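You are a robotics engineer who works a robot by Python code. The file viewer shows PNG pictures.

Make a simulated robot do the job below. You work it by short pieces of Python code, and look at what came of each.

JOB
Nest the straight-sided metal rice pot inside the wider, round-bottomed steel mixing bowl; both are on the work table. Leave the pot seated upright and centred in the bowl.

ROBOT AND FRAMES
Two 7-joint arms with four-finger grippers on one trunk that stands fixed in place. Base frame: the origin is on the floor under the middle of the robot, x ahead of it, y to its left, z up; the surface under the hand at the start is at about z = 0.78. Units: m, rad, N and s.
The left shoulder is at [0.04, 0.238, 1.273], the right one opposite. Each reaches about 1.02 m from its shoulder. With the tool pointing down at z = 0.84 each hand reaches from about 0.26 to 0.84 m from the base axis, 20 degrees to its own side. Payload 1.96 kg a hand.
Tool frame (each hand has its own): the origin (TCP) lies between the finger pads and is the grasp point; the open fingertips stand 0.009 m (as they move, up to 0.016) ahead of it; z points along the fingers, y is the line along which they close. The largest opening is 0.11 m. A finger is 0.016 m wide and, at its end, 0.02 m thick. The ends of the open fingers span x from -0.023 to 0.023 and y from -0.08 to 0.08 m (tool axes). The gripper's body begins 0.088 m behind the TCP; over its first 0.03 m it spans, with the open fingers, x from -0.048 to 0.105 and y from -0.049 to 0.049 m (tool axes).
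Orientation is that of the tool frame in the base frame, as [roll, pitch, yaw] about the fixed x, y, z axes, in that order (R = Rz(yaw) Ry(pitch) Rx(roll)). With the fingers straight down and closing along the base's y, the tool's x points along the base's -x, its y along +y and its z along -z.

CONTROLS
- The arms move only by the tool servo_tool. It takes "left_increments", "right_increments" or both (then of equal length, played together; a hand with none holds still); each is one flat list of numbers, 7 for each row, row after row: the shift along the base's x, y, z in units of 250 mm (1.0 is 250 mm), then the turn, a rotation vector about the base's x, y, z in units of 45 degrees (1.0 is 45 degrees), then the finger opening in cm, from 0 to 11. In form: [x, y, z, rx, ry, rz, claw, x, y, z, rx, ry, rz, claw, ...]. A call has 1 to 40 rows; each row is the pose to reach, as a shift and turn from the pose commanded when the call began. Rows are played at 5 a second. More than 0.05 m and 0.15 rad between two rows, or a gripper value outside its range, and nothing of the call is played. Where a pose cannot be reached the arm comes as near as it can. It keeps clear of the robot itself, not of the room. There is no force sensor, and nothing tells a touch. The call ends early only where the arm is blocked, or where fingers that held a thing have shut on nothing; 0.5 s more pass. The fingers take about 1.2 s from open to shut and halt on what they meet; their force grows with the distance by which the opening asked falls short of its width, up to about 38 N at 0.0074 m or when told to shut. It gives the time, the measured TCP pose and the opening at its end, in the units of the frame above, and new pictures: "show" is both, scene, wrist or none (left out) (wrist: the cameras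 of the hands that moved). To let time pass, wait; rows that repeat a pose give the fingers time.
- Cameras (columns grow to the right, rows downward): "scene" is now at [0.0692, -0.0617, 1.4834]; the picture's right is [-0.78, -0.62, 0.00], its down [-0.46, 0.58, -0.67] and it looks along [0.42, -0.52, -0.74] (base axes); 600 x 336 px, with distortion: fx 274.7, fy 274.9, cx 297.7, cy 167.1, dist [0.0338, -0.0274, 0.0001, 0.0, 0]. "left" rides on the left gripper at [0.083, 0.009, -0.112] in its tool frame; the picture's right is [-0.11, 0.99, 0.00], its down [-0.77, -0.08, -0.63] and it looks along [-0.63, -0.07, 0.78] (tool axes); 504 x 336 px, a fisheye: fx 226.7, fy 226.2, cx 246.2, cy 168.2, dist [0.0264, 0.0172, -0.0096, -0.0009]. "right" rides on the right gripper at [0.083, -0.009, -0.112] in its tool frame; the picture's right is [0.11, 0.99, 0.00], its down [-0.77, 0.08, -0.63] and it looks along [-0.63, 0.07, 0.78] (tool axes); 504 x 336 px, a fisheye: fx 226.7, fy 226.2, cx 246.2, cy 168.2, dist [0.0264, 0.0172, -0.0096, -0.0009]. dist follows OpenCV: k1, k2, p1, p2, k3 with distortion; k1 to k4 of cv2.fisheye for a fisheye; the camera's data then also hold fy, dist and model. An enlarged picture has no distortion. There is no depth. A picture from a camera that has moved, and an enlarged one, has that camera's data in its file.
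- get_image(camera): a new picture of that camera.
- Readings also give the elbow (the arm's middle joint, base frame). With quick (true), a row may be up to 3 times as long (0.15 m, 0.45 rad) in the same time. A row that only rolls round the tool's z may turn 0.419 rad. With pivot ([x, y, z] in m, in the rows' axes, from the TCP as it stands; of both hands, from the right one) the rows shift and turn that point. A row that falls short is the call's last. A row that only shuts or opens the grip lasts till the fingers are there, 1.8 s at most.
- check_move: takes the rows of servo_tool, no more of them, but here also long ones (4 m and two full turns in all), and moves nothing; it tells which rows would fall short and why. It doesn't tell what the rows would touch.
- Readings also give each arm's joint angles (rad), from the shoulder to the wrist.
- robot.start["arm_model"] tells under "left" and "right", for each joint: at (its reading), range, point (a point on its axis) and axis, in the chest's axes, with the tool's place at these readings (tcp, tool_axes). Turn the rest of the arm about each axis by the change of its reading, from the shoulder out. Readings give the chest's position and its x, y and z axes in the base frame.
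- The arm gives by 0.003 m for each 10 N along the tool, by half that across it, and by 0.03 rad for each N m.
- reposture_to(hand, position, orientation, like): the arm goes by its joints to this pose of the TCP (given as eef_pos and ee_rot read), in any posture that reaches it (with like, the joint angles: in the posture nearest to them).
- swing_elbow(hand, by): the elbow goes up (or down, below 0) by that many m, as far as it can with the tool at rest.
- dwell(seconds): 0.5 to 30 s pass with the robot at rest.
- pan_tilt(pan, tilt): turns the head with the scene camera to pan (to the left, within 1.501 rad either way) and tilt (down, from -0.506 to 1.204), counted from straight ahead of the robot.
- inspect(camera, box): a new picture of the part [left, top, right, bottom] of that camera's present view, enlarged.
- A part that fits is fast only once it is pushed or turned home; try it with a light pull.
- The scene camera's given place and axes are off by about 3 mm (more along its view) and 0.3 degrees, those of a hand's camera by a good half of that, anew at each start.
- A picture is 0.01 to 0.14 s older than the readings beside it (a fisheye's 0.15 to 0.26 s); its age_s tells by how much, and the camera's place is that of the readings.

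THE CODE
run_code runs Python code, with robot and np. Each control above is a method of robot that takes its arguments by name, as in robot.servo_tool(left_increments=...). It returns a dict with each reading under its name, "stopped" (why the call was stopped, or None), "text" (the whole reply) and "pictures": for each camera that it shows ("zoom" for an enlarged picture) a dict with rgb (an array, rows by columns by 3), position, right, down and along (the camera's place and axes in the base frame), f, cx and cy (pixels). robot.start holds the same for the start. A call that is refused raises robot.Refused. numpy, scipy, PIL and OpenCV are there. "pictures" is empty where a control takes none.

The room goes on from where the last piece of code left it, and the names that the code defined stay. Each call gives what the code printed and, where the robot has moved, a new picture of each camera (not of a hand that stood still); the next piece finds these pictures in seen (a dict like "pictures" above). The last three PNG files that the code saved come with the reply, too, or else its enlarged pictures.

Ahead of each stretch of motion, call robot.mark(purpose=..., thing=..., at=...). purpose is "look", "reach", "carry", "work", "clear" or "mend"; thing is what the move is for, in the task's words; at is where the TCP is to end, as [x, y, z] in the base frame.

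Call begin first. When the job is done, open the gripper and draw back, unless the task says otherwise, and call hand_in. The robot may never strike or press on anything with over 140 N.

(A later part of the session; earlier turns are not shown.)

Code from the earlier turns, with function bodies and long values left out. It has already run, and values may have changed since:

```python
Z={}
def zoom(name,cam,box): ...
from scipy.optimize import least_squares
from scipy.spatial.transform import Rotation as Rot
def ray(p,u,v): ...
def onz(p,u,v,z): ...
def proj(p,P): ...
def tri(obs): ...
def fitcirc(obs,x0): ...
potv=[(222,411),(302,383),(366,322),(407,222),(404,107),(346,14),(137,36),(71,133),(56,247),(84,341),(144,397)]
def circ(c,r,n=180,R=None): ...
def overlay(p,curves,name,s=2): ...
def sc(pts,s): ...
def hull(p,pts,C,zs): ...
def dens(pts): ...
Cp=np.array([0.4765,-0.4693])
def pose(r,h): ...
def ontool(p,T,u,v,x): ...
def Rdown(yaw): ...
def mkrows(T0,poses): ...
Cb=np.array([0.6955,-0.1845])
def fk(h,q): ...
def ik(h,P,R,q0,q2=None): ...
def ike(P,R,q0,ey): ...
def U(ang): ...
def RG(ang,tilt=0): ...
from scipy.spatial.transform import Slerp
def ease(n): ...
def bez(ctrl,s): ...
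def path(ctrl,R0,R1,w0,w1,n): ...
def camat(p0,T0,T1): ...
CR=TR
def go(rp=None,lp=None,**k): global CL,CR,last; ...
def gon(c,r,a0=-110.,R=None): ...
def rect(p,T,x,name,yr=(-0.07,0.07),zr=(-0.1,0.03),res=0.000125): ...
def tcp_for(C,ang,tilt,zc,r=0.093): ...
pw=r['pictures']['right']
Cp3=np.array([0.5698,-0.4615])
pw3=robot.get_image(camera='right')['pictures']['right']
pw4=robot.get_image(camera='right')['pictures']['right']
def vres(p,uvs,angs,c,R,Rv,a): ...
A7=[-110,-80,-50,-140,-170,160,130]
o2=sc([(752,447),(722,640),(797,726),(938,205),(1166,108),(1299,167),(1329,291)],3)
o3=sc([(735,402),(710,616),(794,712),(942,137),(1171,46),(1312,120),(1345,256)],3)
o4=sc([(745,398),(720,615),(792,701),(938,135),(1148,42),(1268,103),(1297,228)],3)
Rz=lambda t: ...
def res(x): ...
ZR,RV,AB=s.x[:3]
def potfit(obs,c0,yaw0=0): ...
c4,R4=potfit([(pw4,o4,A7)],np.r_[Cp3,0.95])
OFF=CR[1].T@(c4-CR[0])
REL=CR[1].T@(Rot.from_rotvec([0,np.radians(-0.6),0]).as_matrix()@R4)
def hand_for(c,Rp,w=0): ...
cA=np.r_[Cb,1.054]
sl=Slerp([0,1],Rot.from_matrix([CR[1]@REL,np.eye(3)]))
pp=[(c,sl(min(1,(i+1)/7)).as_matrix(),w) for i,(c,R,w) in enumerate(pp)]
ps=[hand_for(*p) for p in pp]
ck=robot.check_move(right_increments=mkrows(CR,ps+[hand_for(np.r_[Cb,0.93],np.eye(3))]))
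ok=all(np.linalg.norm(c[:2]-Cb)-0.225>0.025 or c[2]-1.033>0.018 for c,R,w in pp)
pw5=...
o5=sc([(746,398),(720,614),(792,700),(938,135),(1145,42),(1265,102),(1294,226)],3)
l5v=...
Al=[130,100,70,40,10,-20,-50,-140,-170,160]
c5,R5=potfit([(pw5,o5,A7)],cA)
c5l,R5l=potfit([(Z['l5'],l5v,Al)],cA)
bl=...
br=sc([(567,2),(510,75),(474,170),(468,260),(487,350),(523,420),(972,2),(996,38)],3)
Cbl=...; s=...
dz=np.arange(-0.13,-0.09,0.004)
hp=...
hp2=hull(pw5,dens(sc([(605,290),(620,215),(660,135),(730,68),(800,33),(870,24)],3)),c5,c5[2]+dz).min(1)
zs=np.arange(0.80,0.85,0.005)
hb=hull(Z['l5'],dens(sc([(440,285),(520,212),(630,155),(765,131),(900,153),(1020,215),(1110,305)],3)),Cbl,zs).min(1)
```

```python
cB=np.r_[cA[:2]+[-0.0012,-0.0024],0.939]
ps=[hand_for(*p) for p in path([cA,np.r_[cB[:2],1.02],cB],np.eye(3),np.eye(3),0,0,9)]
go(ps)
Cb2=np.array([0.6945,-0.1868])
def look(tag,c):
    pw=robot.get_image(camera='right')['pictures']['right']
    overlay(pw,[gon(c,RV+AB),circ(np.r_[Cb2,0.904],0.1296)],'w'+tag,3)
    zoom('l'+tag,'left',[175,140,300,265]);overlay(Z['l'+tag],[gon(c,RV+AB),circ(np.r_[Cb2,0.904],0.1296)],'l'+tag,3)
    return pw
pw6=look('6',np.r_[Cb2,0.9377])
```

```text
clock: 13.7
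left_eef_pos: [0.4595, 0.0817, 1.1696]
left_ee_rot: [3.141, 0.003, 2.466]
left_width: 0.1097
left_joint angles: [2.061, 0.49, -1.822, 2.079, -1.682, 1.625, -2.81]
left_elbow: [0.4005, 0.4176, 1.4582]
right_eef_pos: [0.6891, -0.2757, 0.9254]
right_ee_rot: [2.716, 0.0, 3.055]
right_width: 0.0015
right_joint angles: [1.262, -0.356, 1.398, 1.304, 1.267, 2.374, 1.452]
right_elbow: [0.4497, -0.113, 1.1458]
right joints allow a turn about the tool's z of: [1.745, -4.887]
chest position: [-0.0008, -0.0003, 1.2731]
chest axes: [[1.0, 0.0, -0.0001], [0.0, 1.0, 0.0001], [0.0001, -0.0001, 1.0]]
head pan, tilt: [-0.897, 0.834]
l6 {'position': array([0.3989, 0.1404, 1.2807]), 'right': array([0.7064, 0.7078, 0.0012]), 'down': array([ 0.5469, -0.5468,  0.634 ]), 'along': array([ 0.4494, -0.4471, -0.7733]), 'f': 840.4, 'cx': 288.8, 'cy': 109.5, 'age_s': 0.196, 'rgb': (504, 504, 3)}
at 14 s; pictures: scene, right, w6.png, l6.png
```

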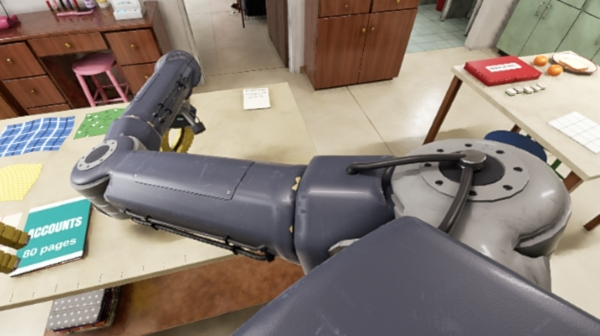

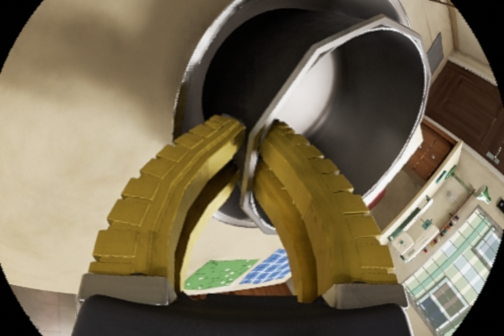

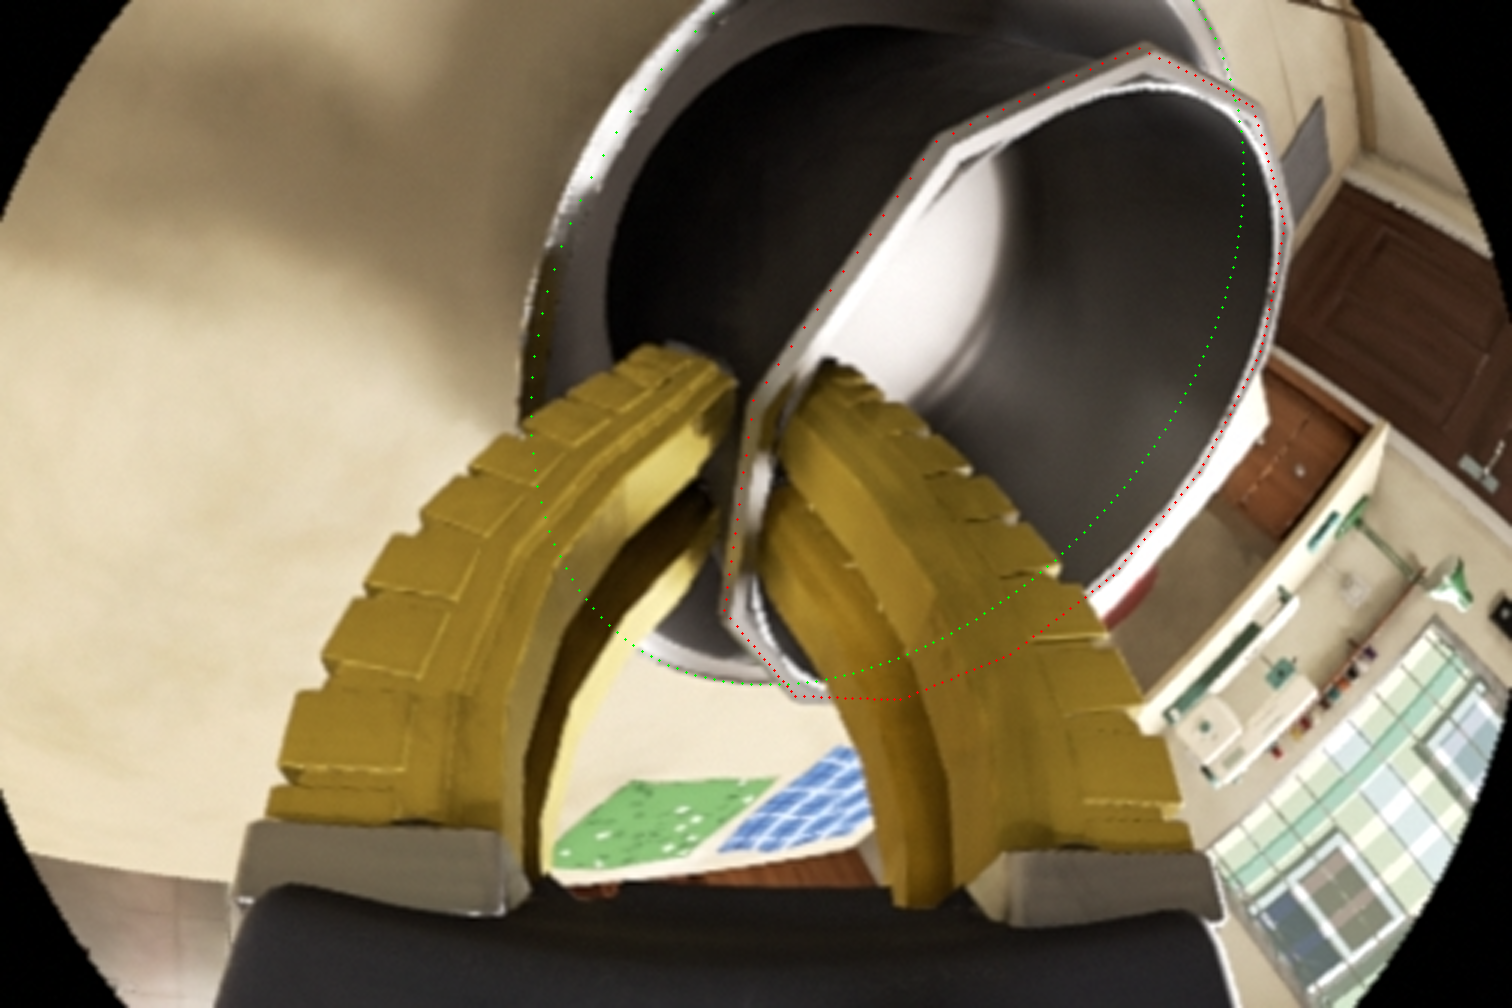

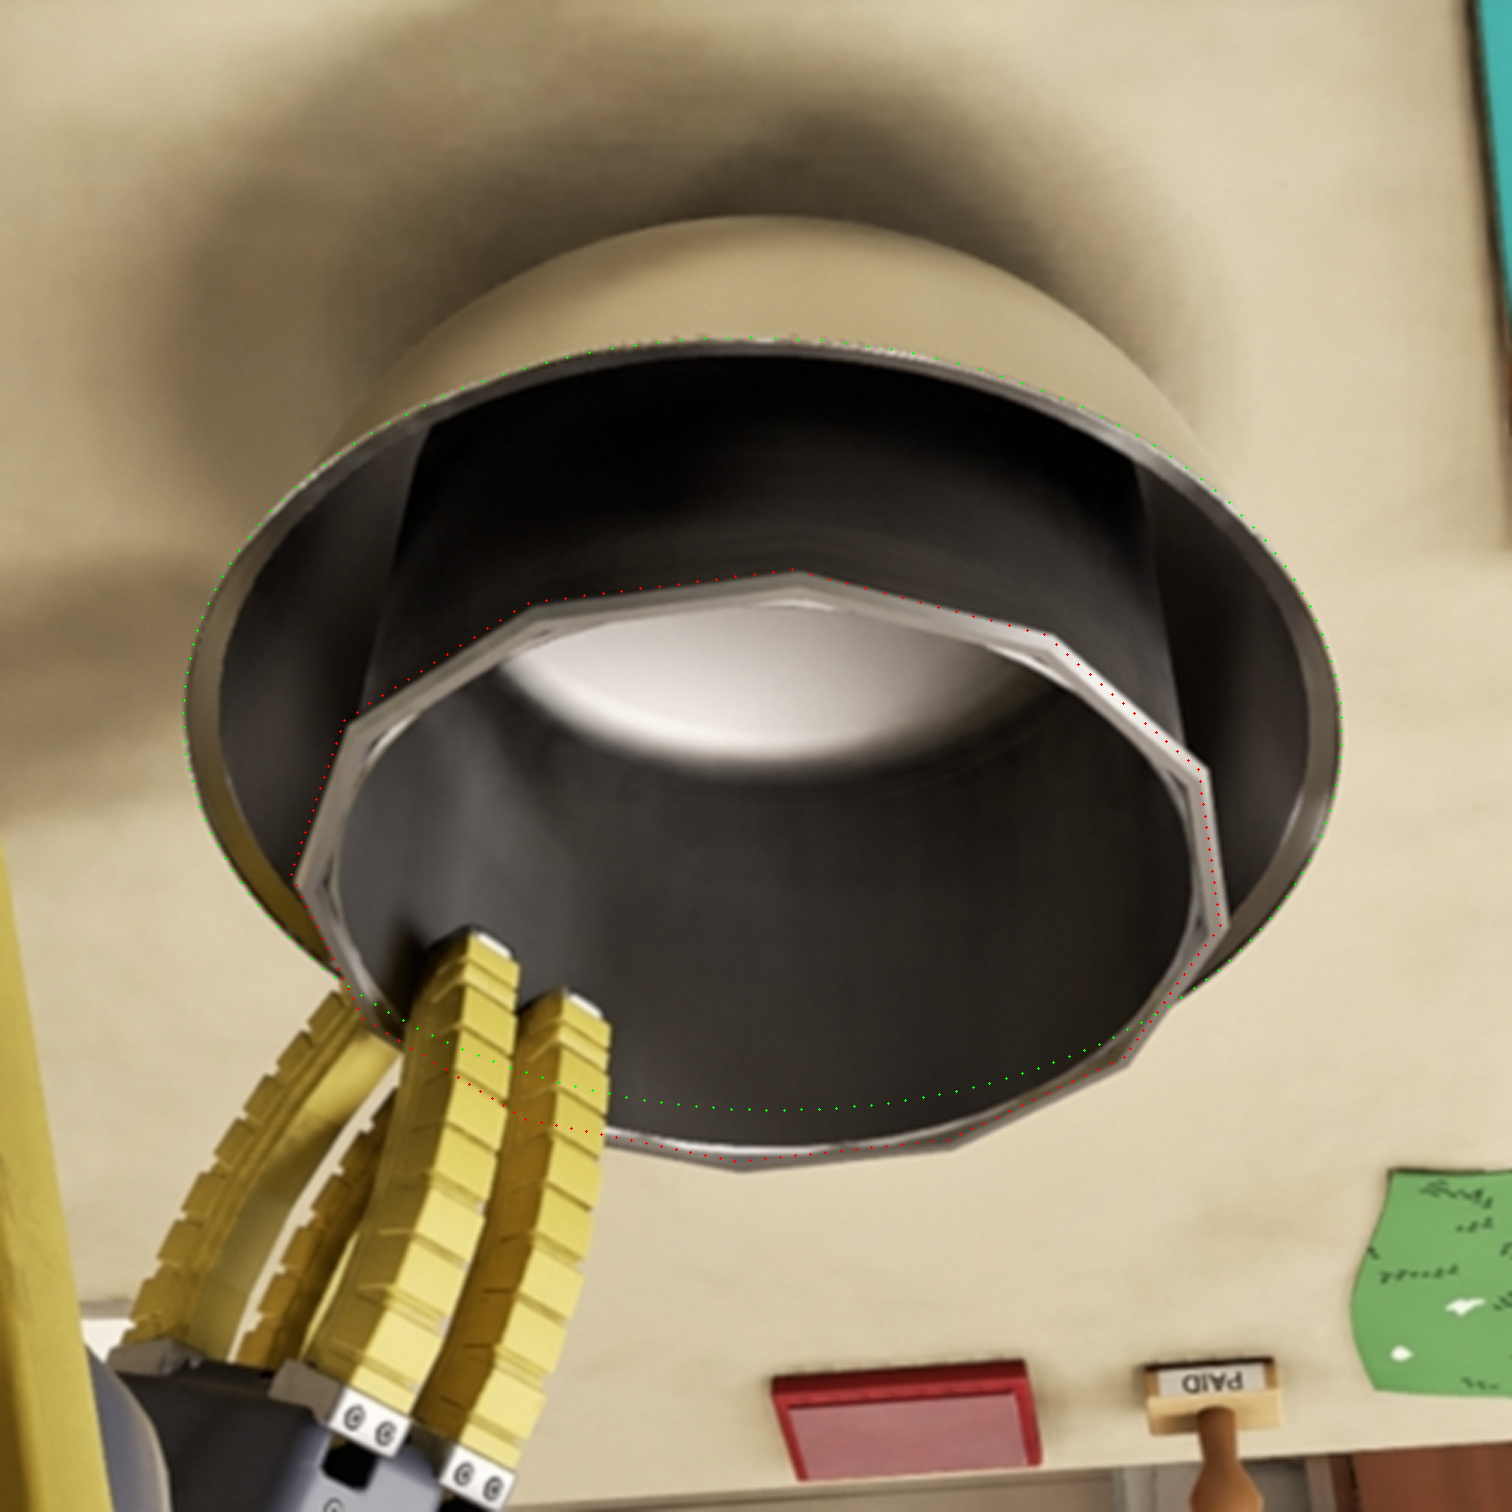

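```python
cC=cB+[-0.002,-0.0005,-0.010]
go([hand_for(*p) for p in path([cB,cC],np.eye(3),np.eye(3),0,0,3)])
pw7=look('7',np.r_[Cb2,0.9285])
```

```text
clock: 14.6
left_eef_pos: [0.4593, 0.0818, 1.1696]
left_ee_rot: [3.141, 0.003, 2.466]
left_width: 0.1097
left_joint angles: [2.061, 0.49, -1.822, 2.079, -1.682, 1.625, -2.81]
left_elbow: [0.4005, 0.4176, 1.4582]
right_eef_pos: [0.6854, -0.2759, 0.9164]
right_ee_rot: [2.714, -0.003, 3.055]
right_width: 0.0009
right_joint angles: [1.246, -0.353, 1.396, 1.297, 1.286, 2.363, 1.461]
right_elbow: [0.4468, -0.1174, 1.1432]
right joints allow a turn about the tool's z of: [1.745, -4.887]
chest position: [-0.0009, -0.0003, 1.2731]
chest axes: [[1.0, 0.0, 0.0], [0.0, 1.0, 0.0], [0.0, 0.0, 1.0]]
head pan, tilt: [-0.897, 0.834]
l7 {'position': array([0.3987, 0.1404, 1.2808]), 'right': array([0.7064, 0.7078, 0.0013]), 'down': array([ 0.5469, -0.5468,  0.634 ]), 'along': array([ 0.4495, -0.4471, -0.7733]), 'f': 840.4, 'cx': 288.8, 'cy': 109.5, 'age_s': 0.195, 'rgb': (504, 504, 3)}
at 15 s; pictures: scene, right, w7.png, l7.png
```

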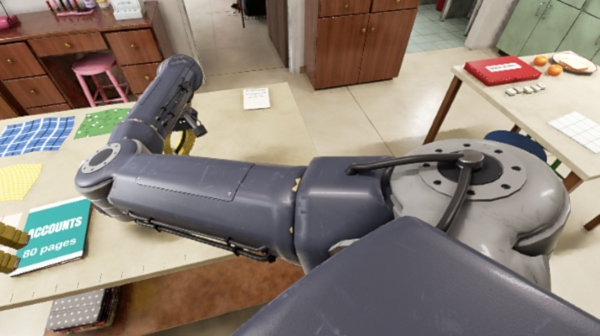

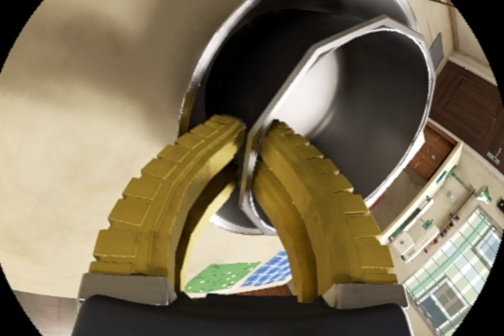

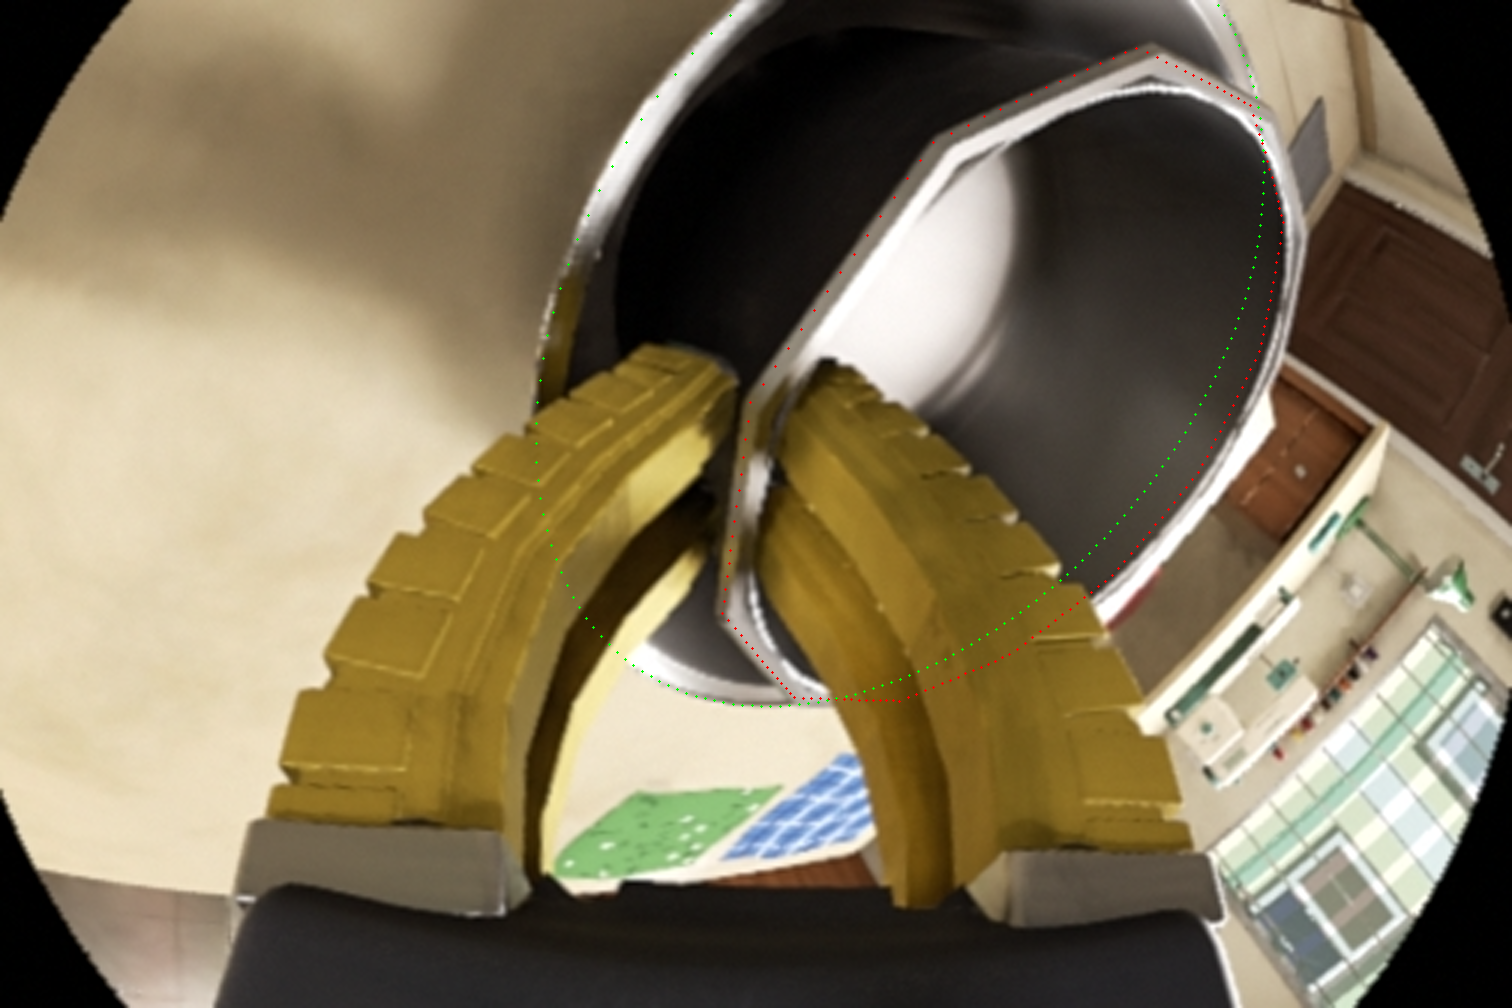

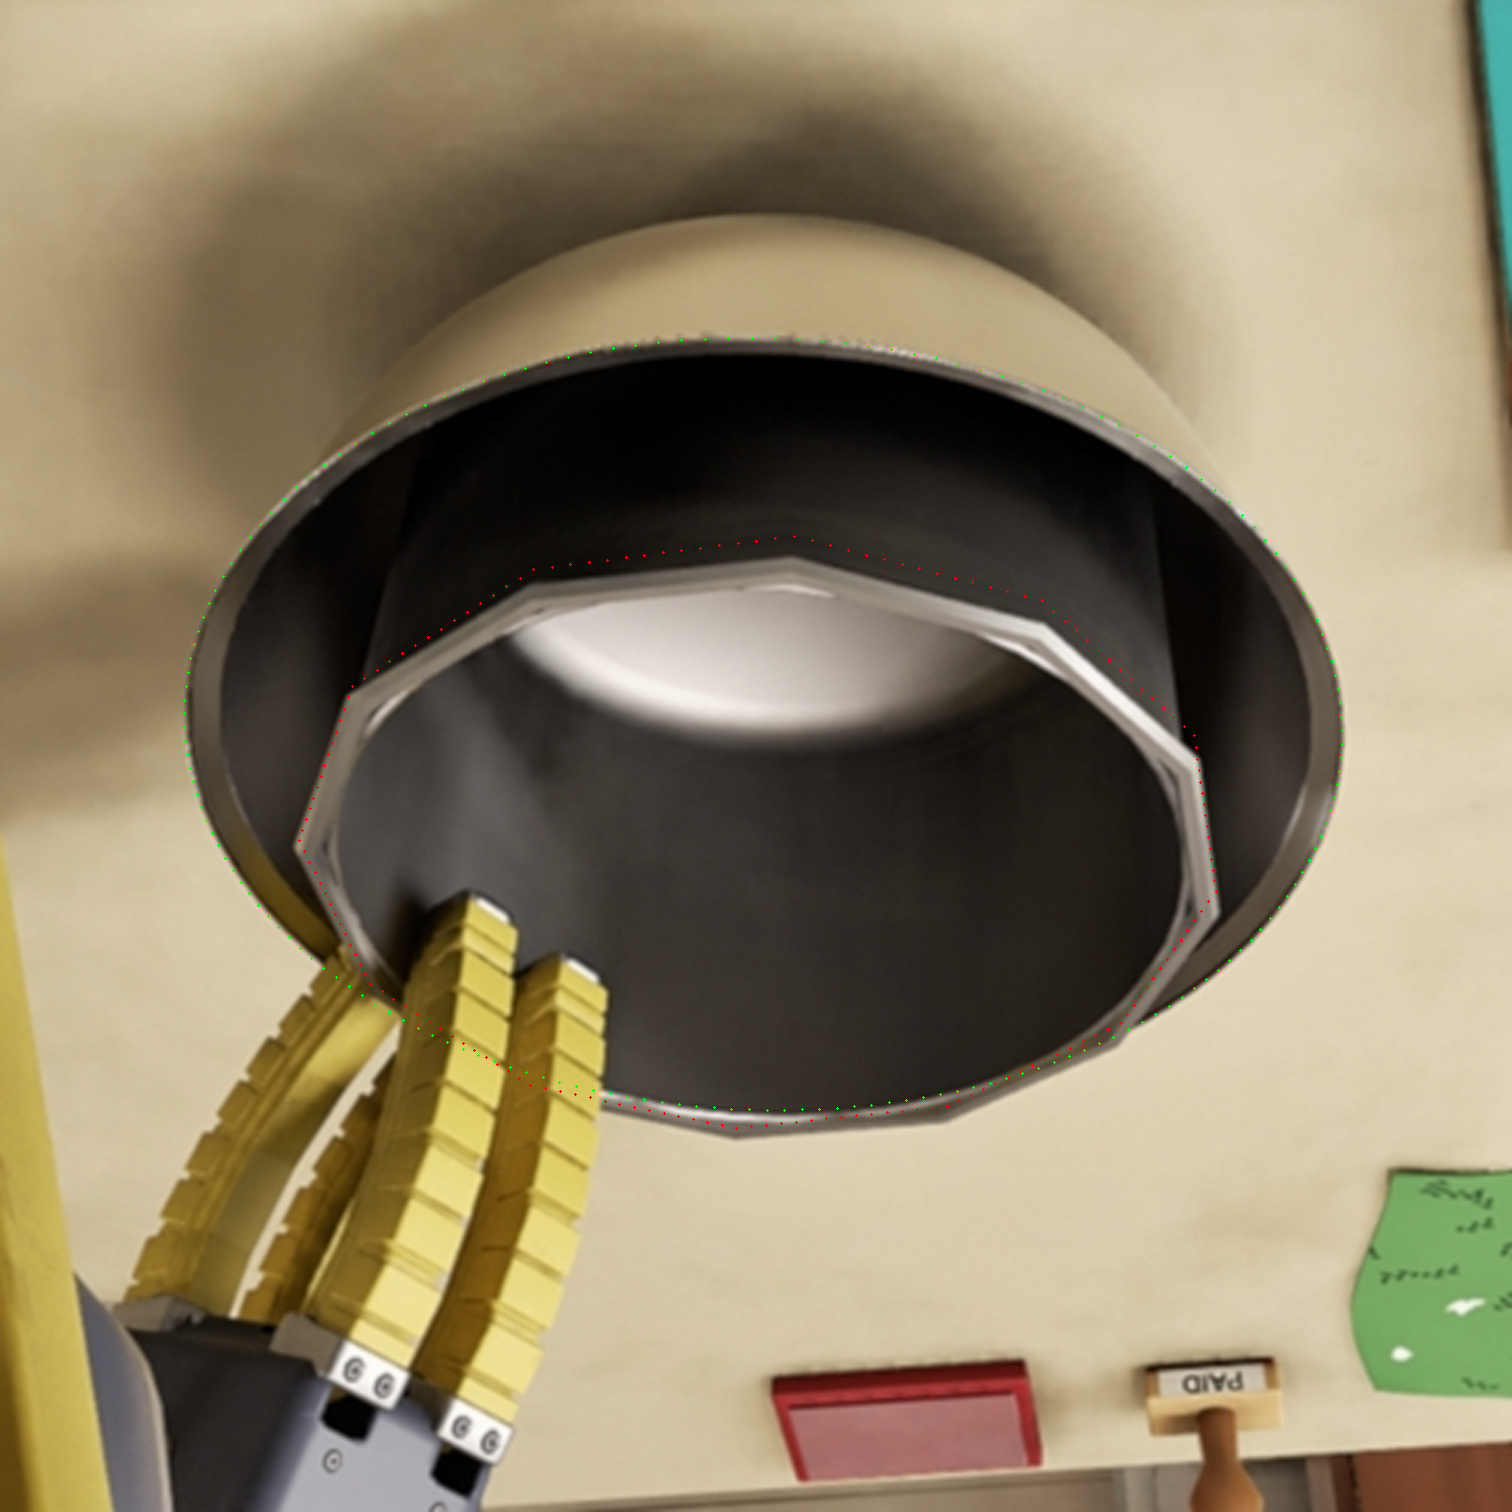

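```python
l6v=sc([(798,571),(1054,634),(1209,769),(1228,930),(1128,1066),(958,1149),(743,1172),(295,886),(348,725),(535,605)],3)
l7v=sc([(793,556),(1046,623),(1200,759),(1219,915),(1119,1046),(951,1121),(737,1139),(294,848),(347,697),(533,584)],3)
o7=sc([(742,398),(717,615),(792,704),(939,135),(1152,43),(1277,108),(1307,236)],3)
for ob in ([(Z['l6'],l6v,Al)],[(pw6,o5,A7)],[(Z['l7'],l7v,Al)],[(pw7,o7,A7)],[(Z['l7'],l7v,Al),(pw7,o7,A7)]):
    c,R=potfit(ob,cC);print('   foot',(c-R[:,2]*0.111).round(4))
b7=sc([(727,2),(650,95),(582,215),(545,310),(533,400),(640,668),(700,697),(760,706),(1216,2),(1252,80)],3)
b6=sc([(697,2),(615,100),(555,215),(525,310),(518,400),(645,655),(700,679),(760,685),(1195,2),(1229,75)],3)
for p,o in [(pw6,b6),(pw7,b7)]: print(fitcirc([(Z['l5'],bl),(p,o)],[*Cb,0.906,0.129]))
```

```text
centre [ 0.6949 -0.1847  0.9401] tilt x,y, yaw [-0.37  0.38  0.03] rms mrad 0.38
   foot [ 0.6941 -0.1855  0.8291]
centre [ 0.693  -0.1886  0.9395] tilt x,y, yaw [0.06 0.86 0.18] rms mrad 1.9
   foot [ 0.6914 -0.1884  0.8285]
centre [ 0.6935 -0.1858  0.9338] tilt x,y, yaw [ 1.67  0.22 -0.23] rms mrad 0.27
   foot [ 0.6931 -0.1825  0.8229]
centre [ 0.6931 -0.1887  0.9332] tilt x,y, yaw [ 1.94  0.64 -0.03] rms mrad 1.95
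   foot [ 0.6918 -0.185   0.8222]
centre [ 0.6933 -0.1882  0.933 ] tilt x,y, yaw [ 2.07  0.3  -0.13] rms mrad 2.14
   foot [ 0.6927 -0.1842  0.8221]
(array([ 0.69497162, -0.18809662,  0.9031247 ,  0.13036383]), array([-1.2, -1.5, -1.4, -0.6, -0.2,  0.4, -1. , -0.9,  0.4,  1.1,  0.1, -1.7, -1.5,  1.9,  1.6,  1.2,  1.3,  0.6, -0.9,  0.1, -0.5,  1.2,  1.5]))
(array([ 0.69467203, -0.18718817,  0.90371704,  0.12977492]), array([-0.5, -0.9, -0.8, -0.2,  0. ,  0.5, -1. , -1. ,  0.4,  1.2,  0.2, -0.9, -0.7,  1.6,  0.7,  0.3,  0.9,  0.3, -0.9, -0.3, -0. ,  0.3,  0.9]))
at 15 s; pictures: none, as the robot has not moved
```

```python
P0,R0=CR
d=[([0,0.002,0.003],0),([0,0.002,0.003],2.2),([0,0.0005,0.010],2.6),([0,-0.004,0.025],3.2),([-0.001,-0.012,0.048],4.2),([-0.004,-0.026,0.076],5.6),([-0.009,-0.045,0.104],7.2),([-0.015,-0.066,0.128],8.8),([-0.02,-0.084,0.146],10),([-0.024,-0.096,0.157],10.8),([-0.025,-0.10,0.16],11)]
ps=[(P0+np.array(a),R0,w) for a,w in d]
ck=robot.check_move(right_increments=mkrows(CR,ps));print(ck['text'])
if 'every row' in ck['text']:
    robot.mark(purpose='clear',thing='metal rice pot',at=[float(x) for x in ps[-1][0]])
    go(ps)
    pw8=look('8',np.r_[Cb2,0.9325])
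```

```text
every row is in reach
clock: 17.7
left_eef_pos: [0.4593, 0.0818, 1.1696]
left_ee_rot: [3.141, 0.003, 2.466]
left_width: 0.1097
left_joint angles: [2.061, 0.49, -1.822, 2.079, -1.682, 1.625, -2.81]
left_elbow: [0.4005, 0.4176, 1.4582]
right_eef_pos: [0.6607, -0.3752, 1.0762]
right_ee_rot: [2.718, 0.002, 3.053]
right_width: 0.11
right_joint angles: [1.597, -0.227, 1.583, 1.367, 0.773, 2.51, 1.14]
right_elbow: [0.4792, -0.1702, 1.2835]
right joints allow a turn about the tool's z of: [2.094, -4.887]
chest position: [-0.001, -0.0002, 1.2731]
chest axes: [[1.0, 0.0, 0.0], [0.0, 1.0, 0.0], [0.0, 0.0, 1.0]]
head pan, tilt: [-0.897, 0.834]
l8 {'position': array([0.3987, 0.1405, 1.2807]), 'right': array([0.7063, 0.7079, 0.0011]), 'down': array([ 0.547 , -0.5467,  0.6341]), 'along': array([ 0.4494, -0.4472, -0.7733]), 'f': 840.4, 'cx': 288.8, 'cy': 109.5, 'age_s': 0.175, 'rgb': (504, 504, 3)}
at 18 s; pictures: scene, right, w8.png, l8.png
```

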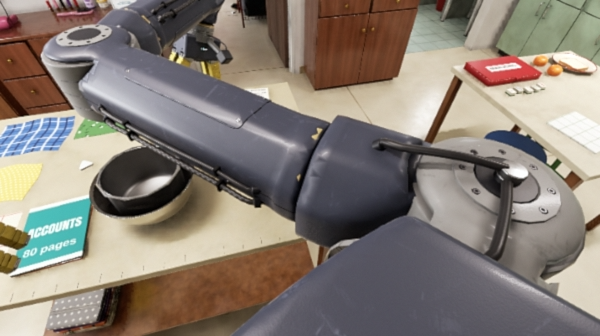

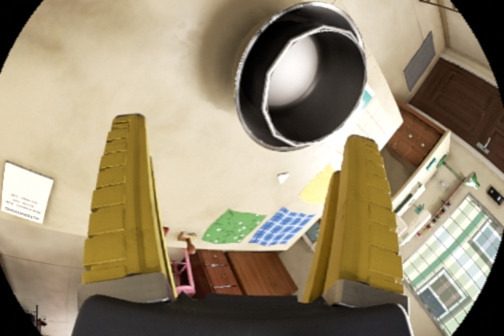

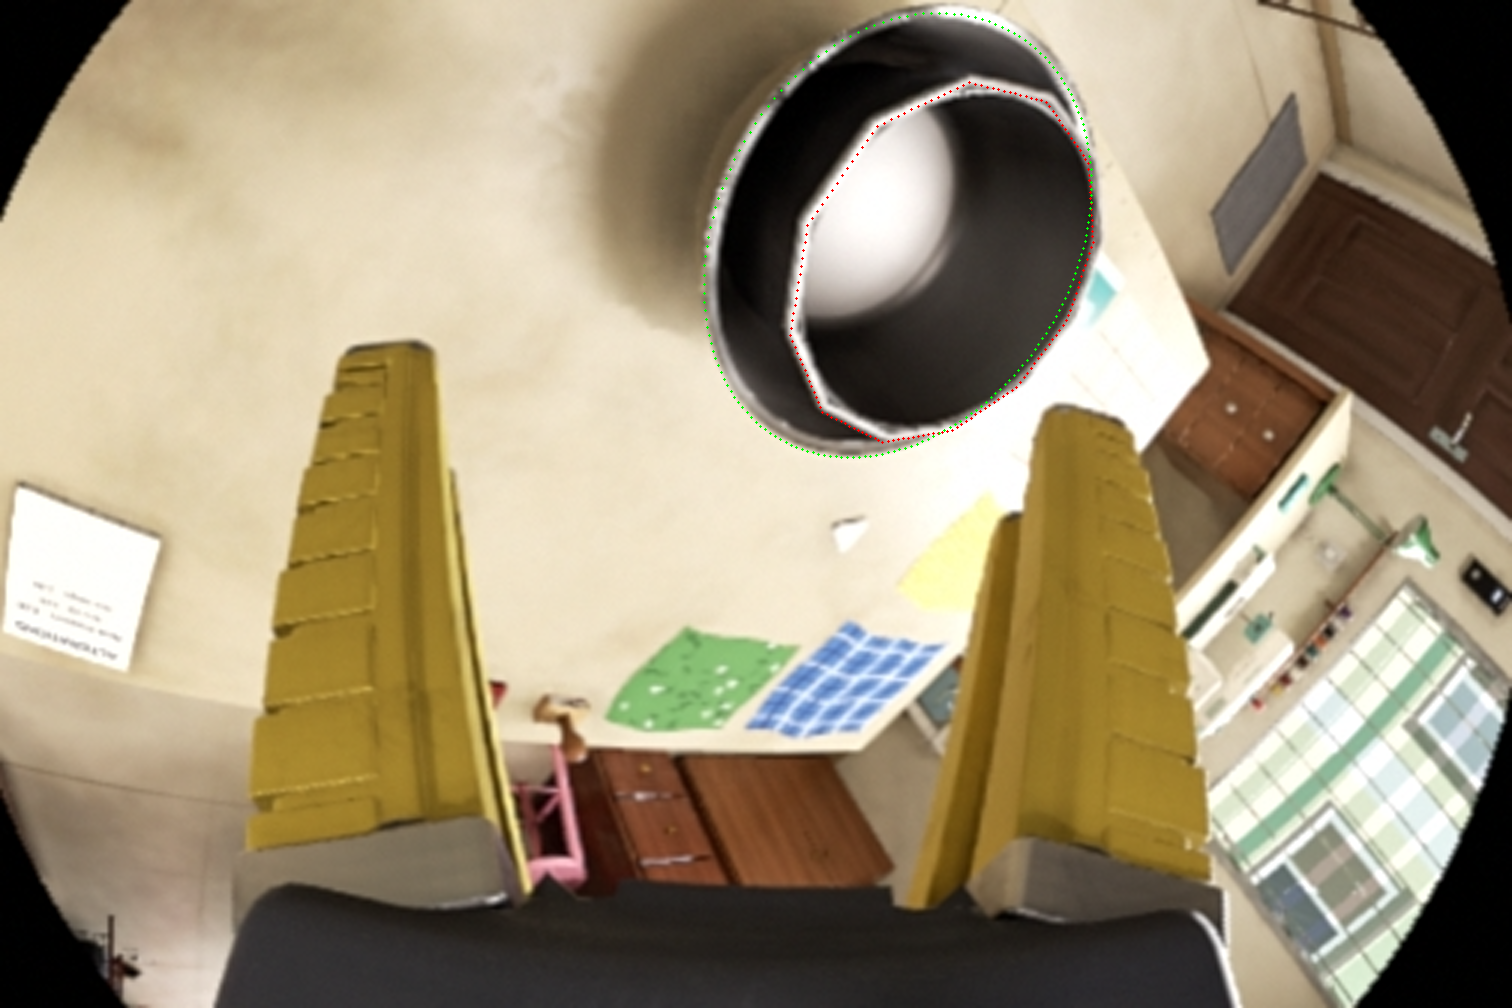

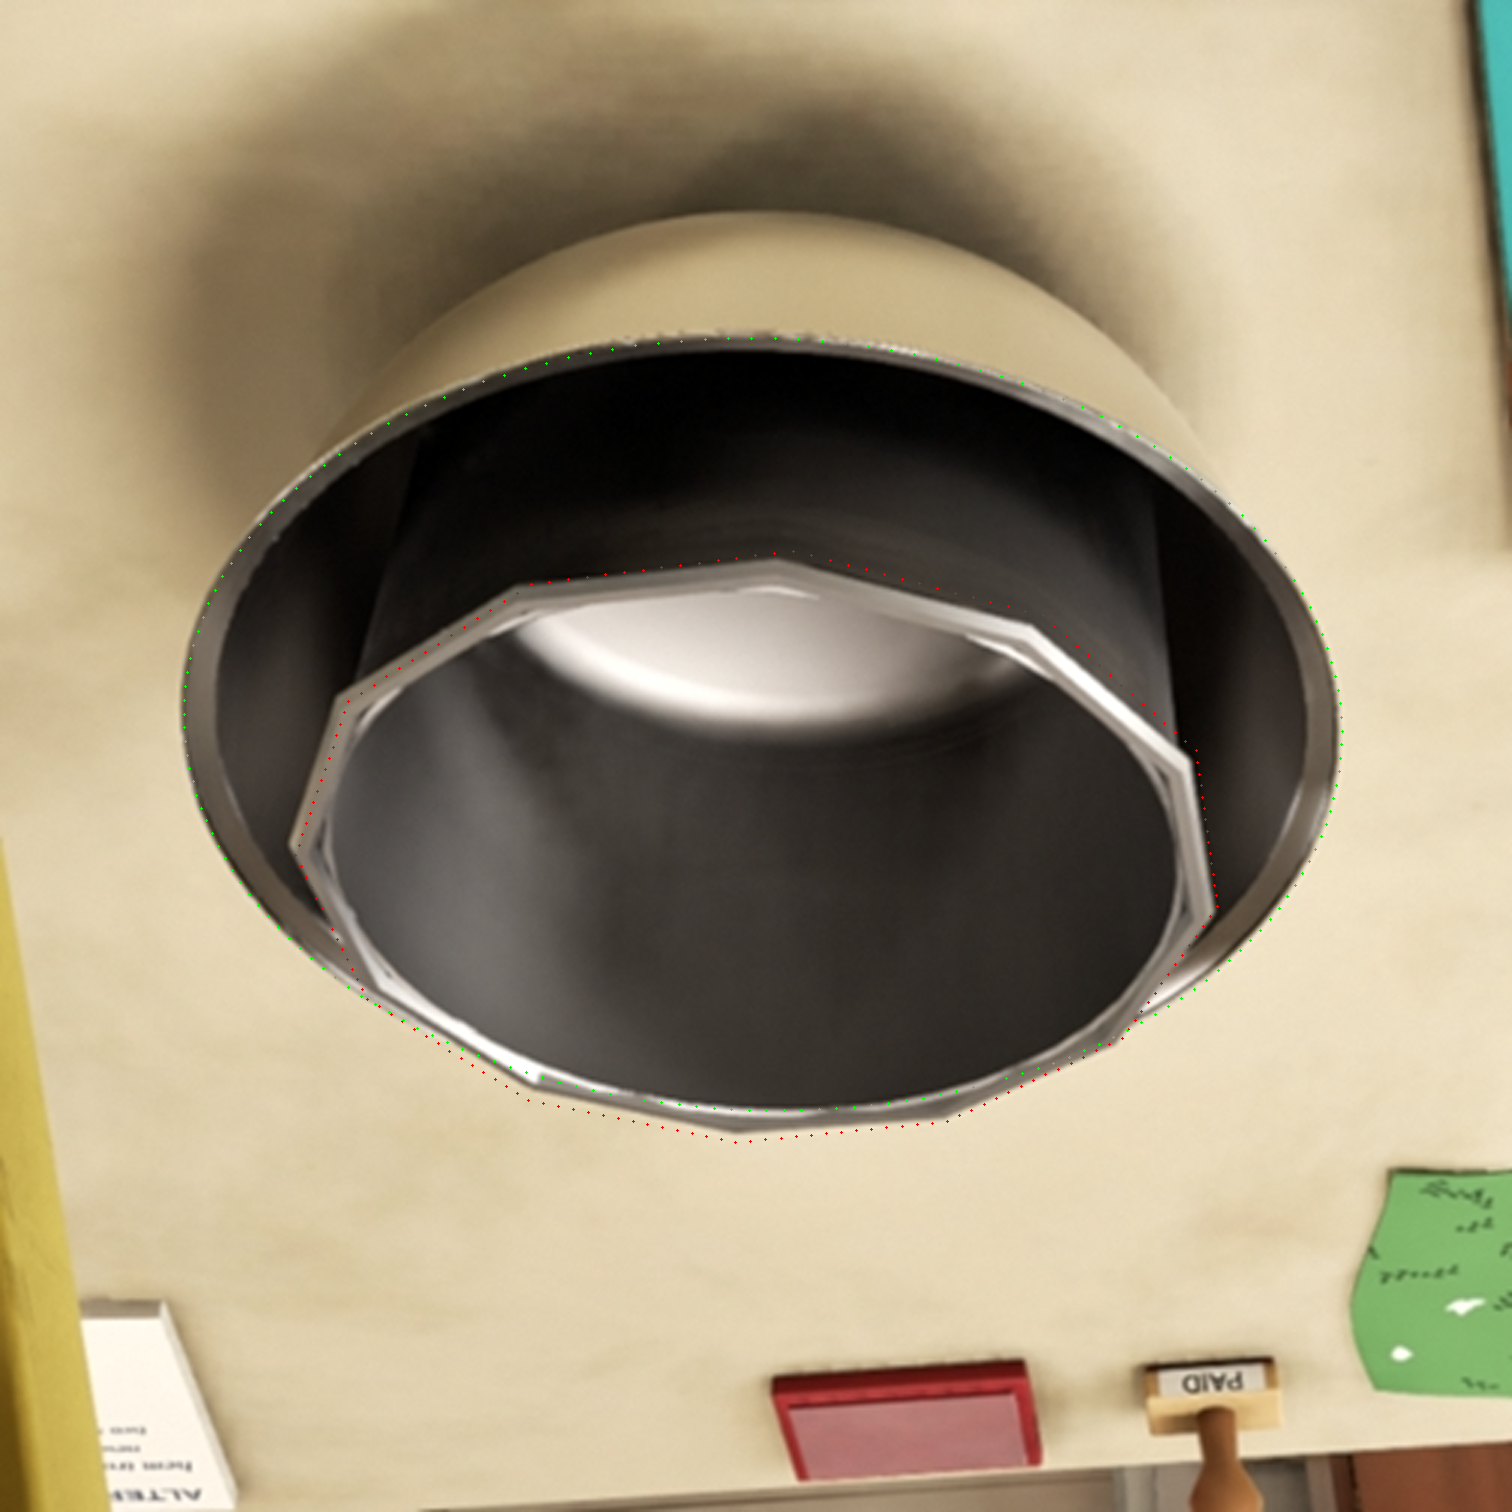

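```python
l8v=sc([(778,557),(1032,624),(1190,759),(1215,913),(1119,1043),(952,1117),(739,1134),(531,1090),(373,990),(290,847),(338,698),(520,585)],3)
c,R=potfit([(Z['l8'],l8v,[130,100,70,40,10,-20,-50,-80,-110,-140,-170,160])],cC);print('foot',(c-R[:,2]*0.111).round(4),'mid',(c-R[:,2]*0.06).round(4))
b8=sc([(181,705),(222,565),(330,453),(520,366),(750,331),(1000,369),(1210,487),(1315,625),(1338,740),(1300,865),(1210,975),(300,945),(215,840)],3)
pts=np.array([onz(Z['l8'],u,v,0.905)[:2] for u,v in b8])
s=least_squares(lambda x:np.linalg.norm(pts-x[:2],axis=1)-x[2],[*Cb,0.13]);print('bowl',s.x.round(4))
zoom('s8','scene',[75,130,215,235]);overlay(Z['s8'],[],'s8',2)
```

```text
centre [ 0.6931 -0.1871  0.9326] tilt x,y, yaw [ 2.69 -0.17  0.96] rms mrad 0.39
foot [ 0.6935 -0.1819  0.8217] mid [ 0.6933 -0.1843  0.8727]
bowl [ 0.6923 -0.1853  0.1291]
s8 {'position': array([ 0.0691, -0.0616,  1.4834]), 'right': array([-0.7816, -0.6238,  0.    ]), 'down': array([-0.4623,  0.5794, -0.6713]), 'along': array([ 0.4187, -0.5247, -0.7412]), 'f': 872.8, 'cx': 781.0, 'cy': 117.3, 'age_s': 0.041, 'rgb': (332, 600, 3)}
at 18 s; pictures: s8.png
```

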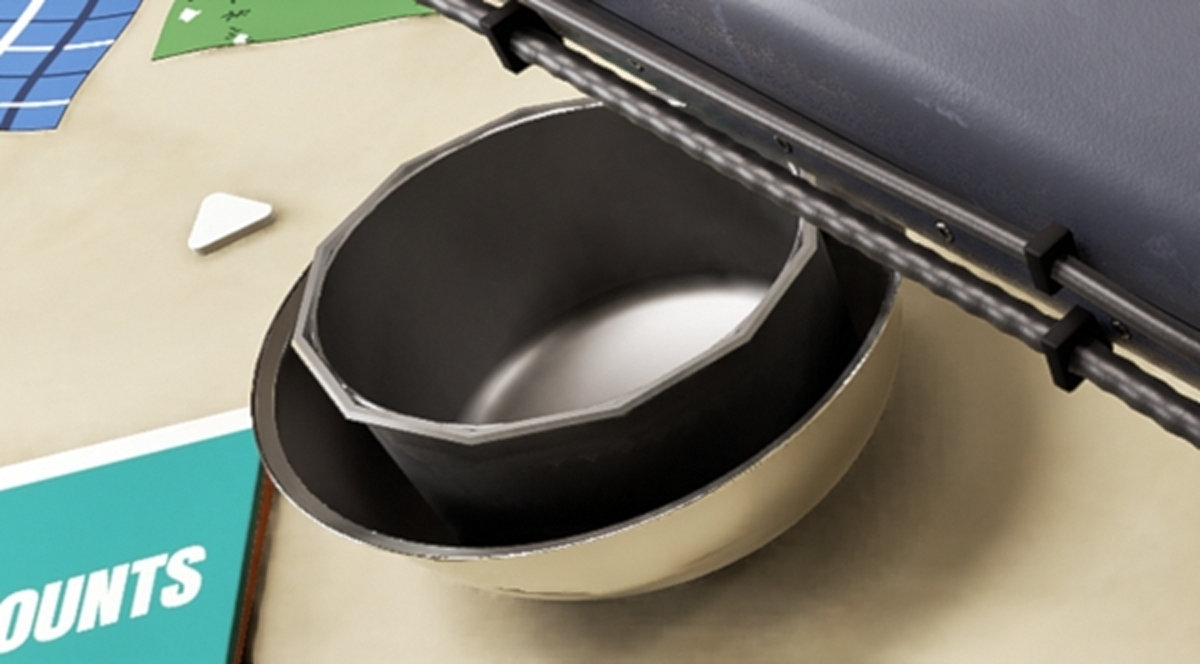

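Request:
hand_in()

```text
Handed in.
```

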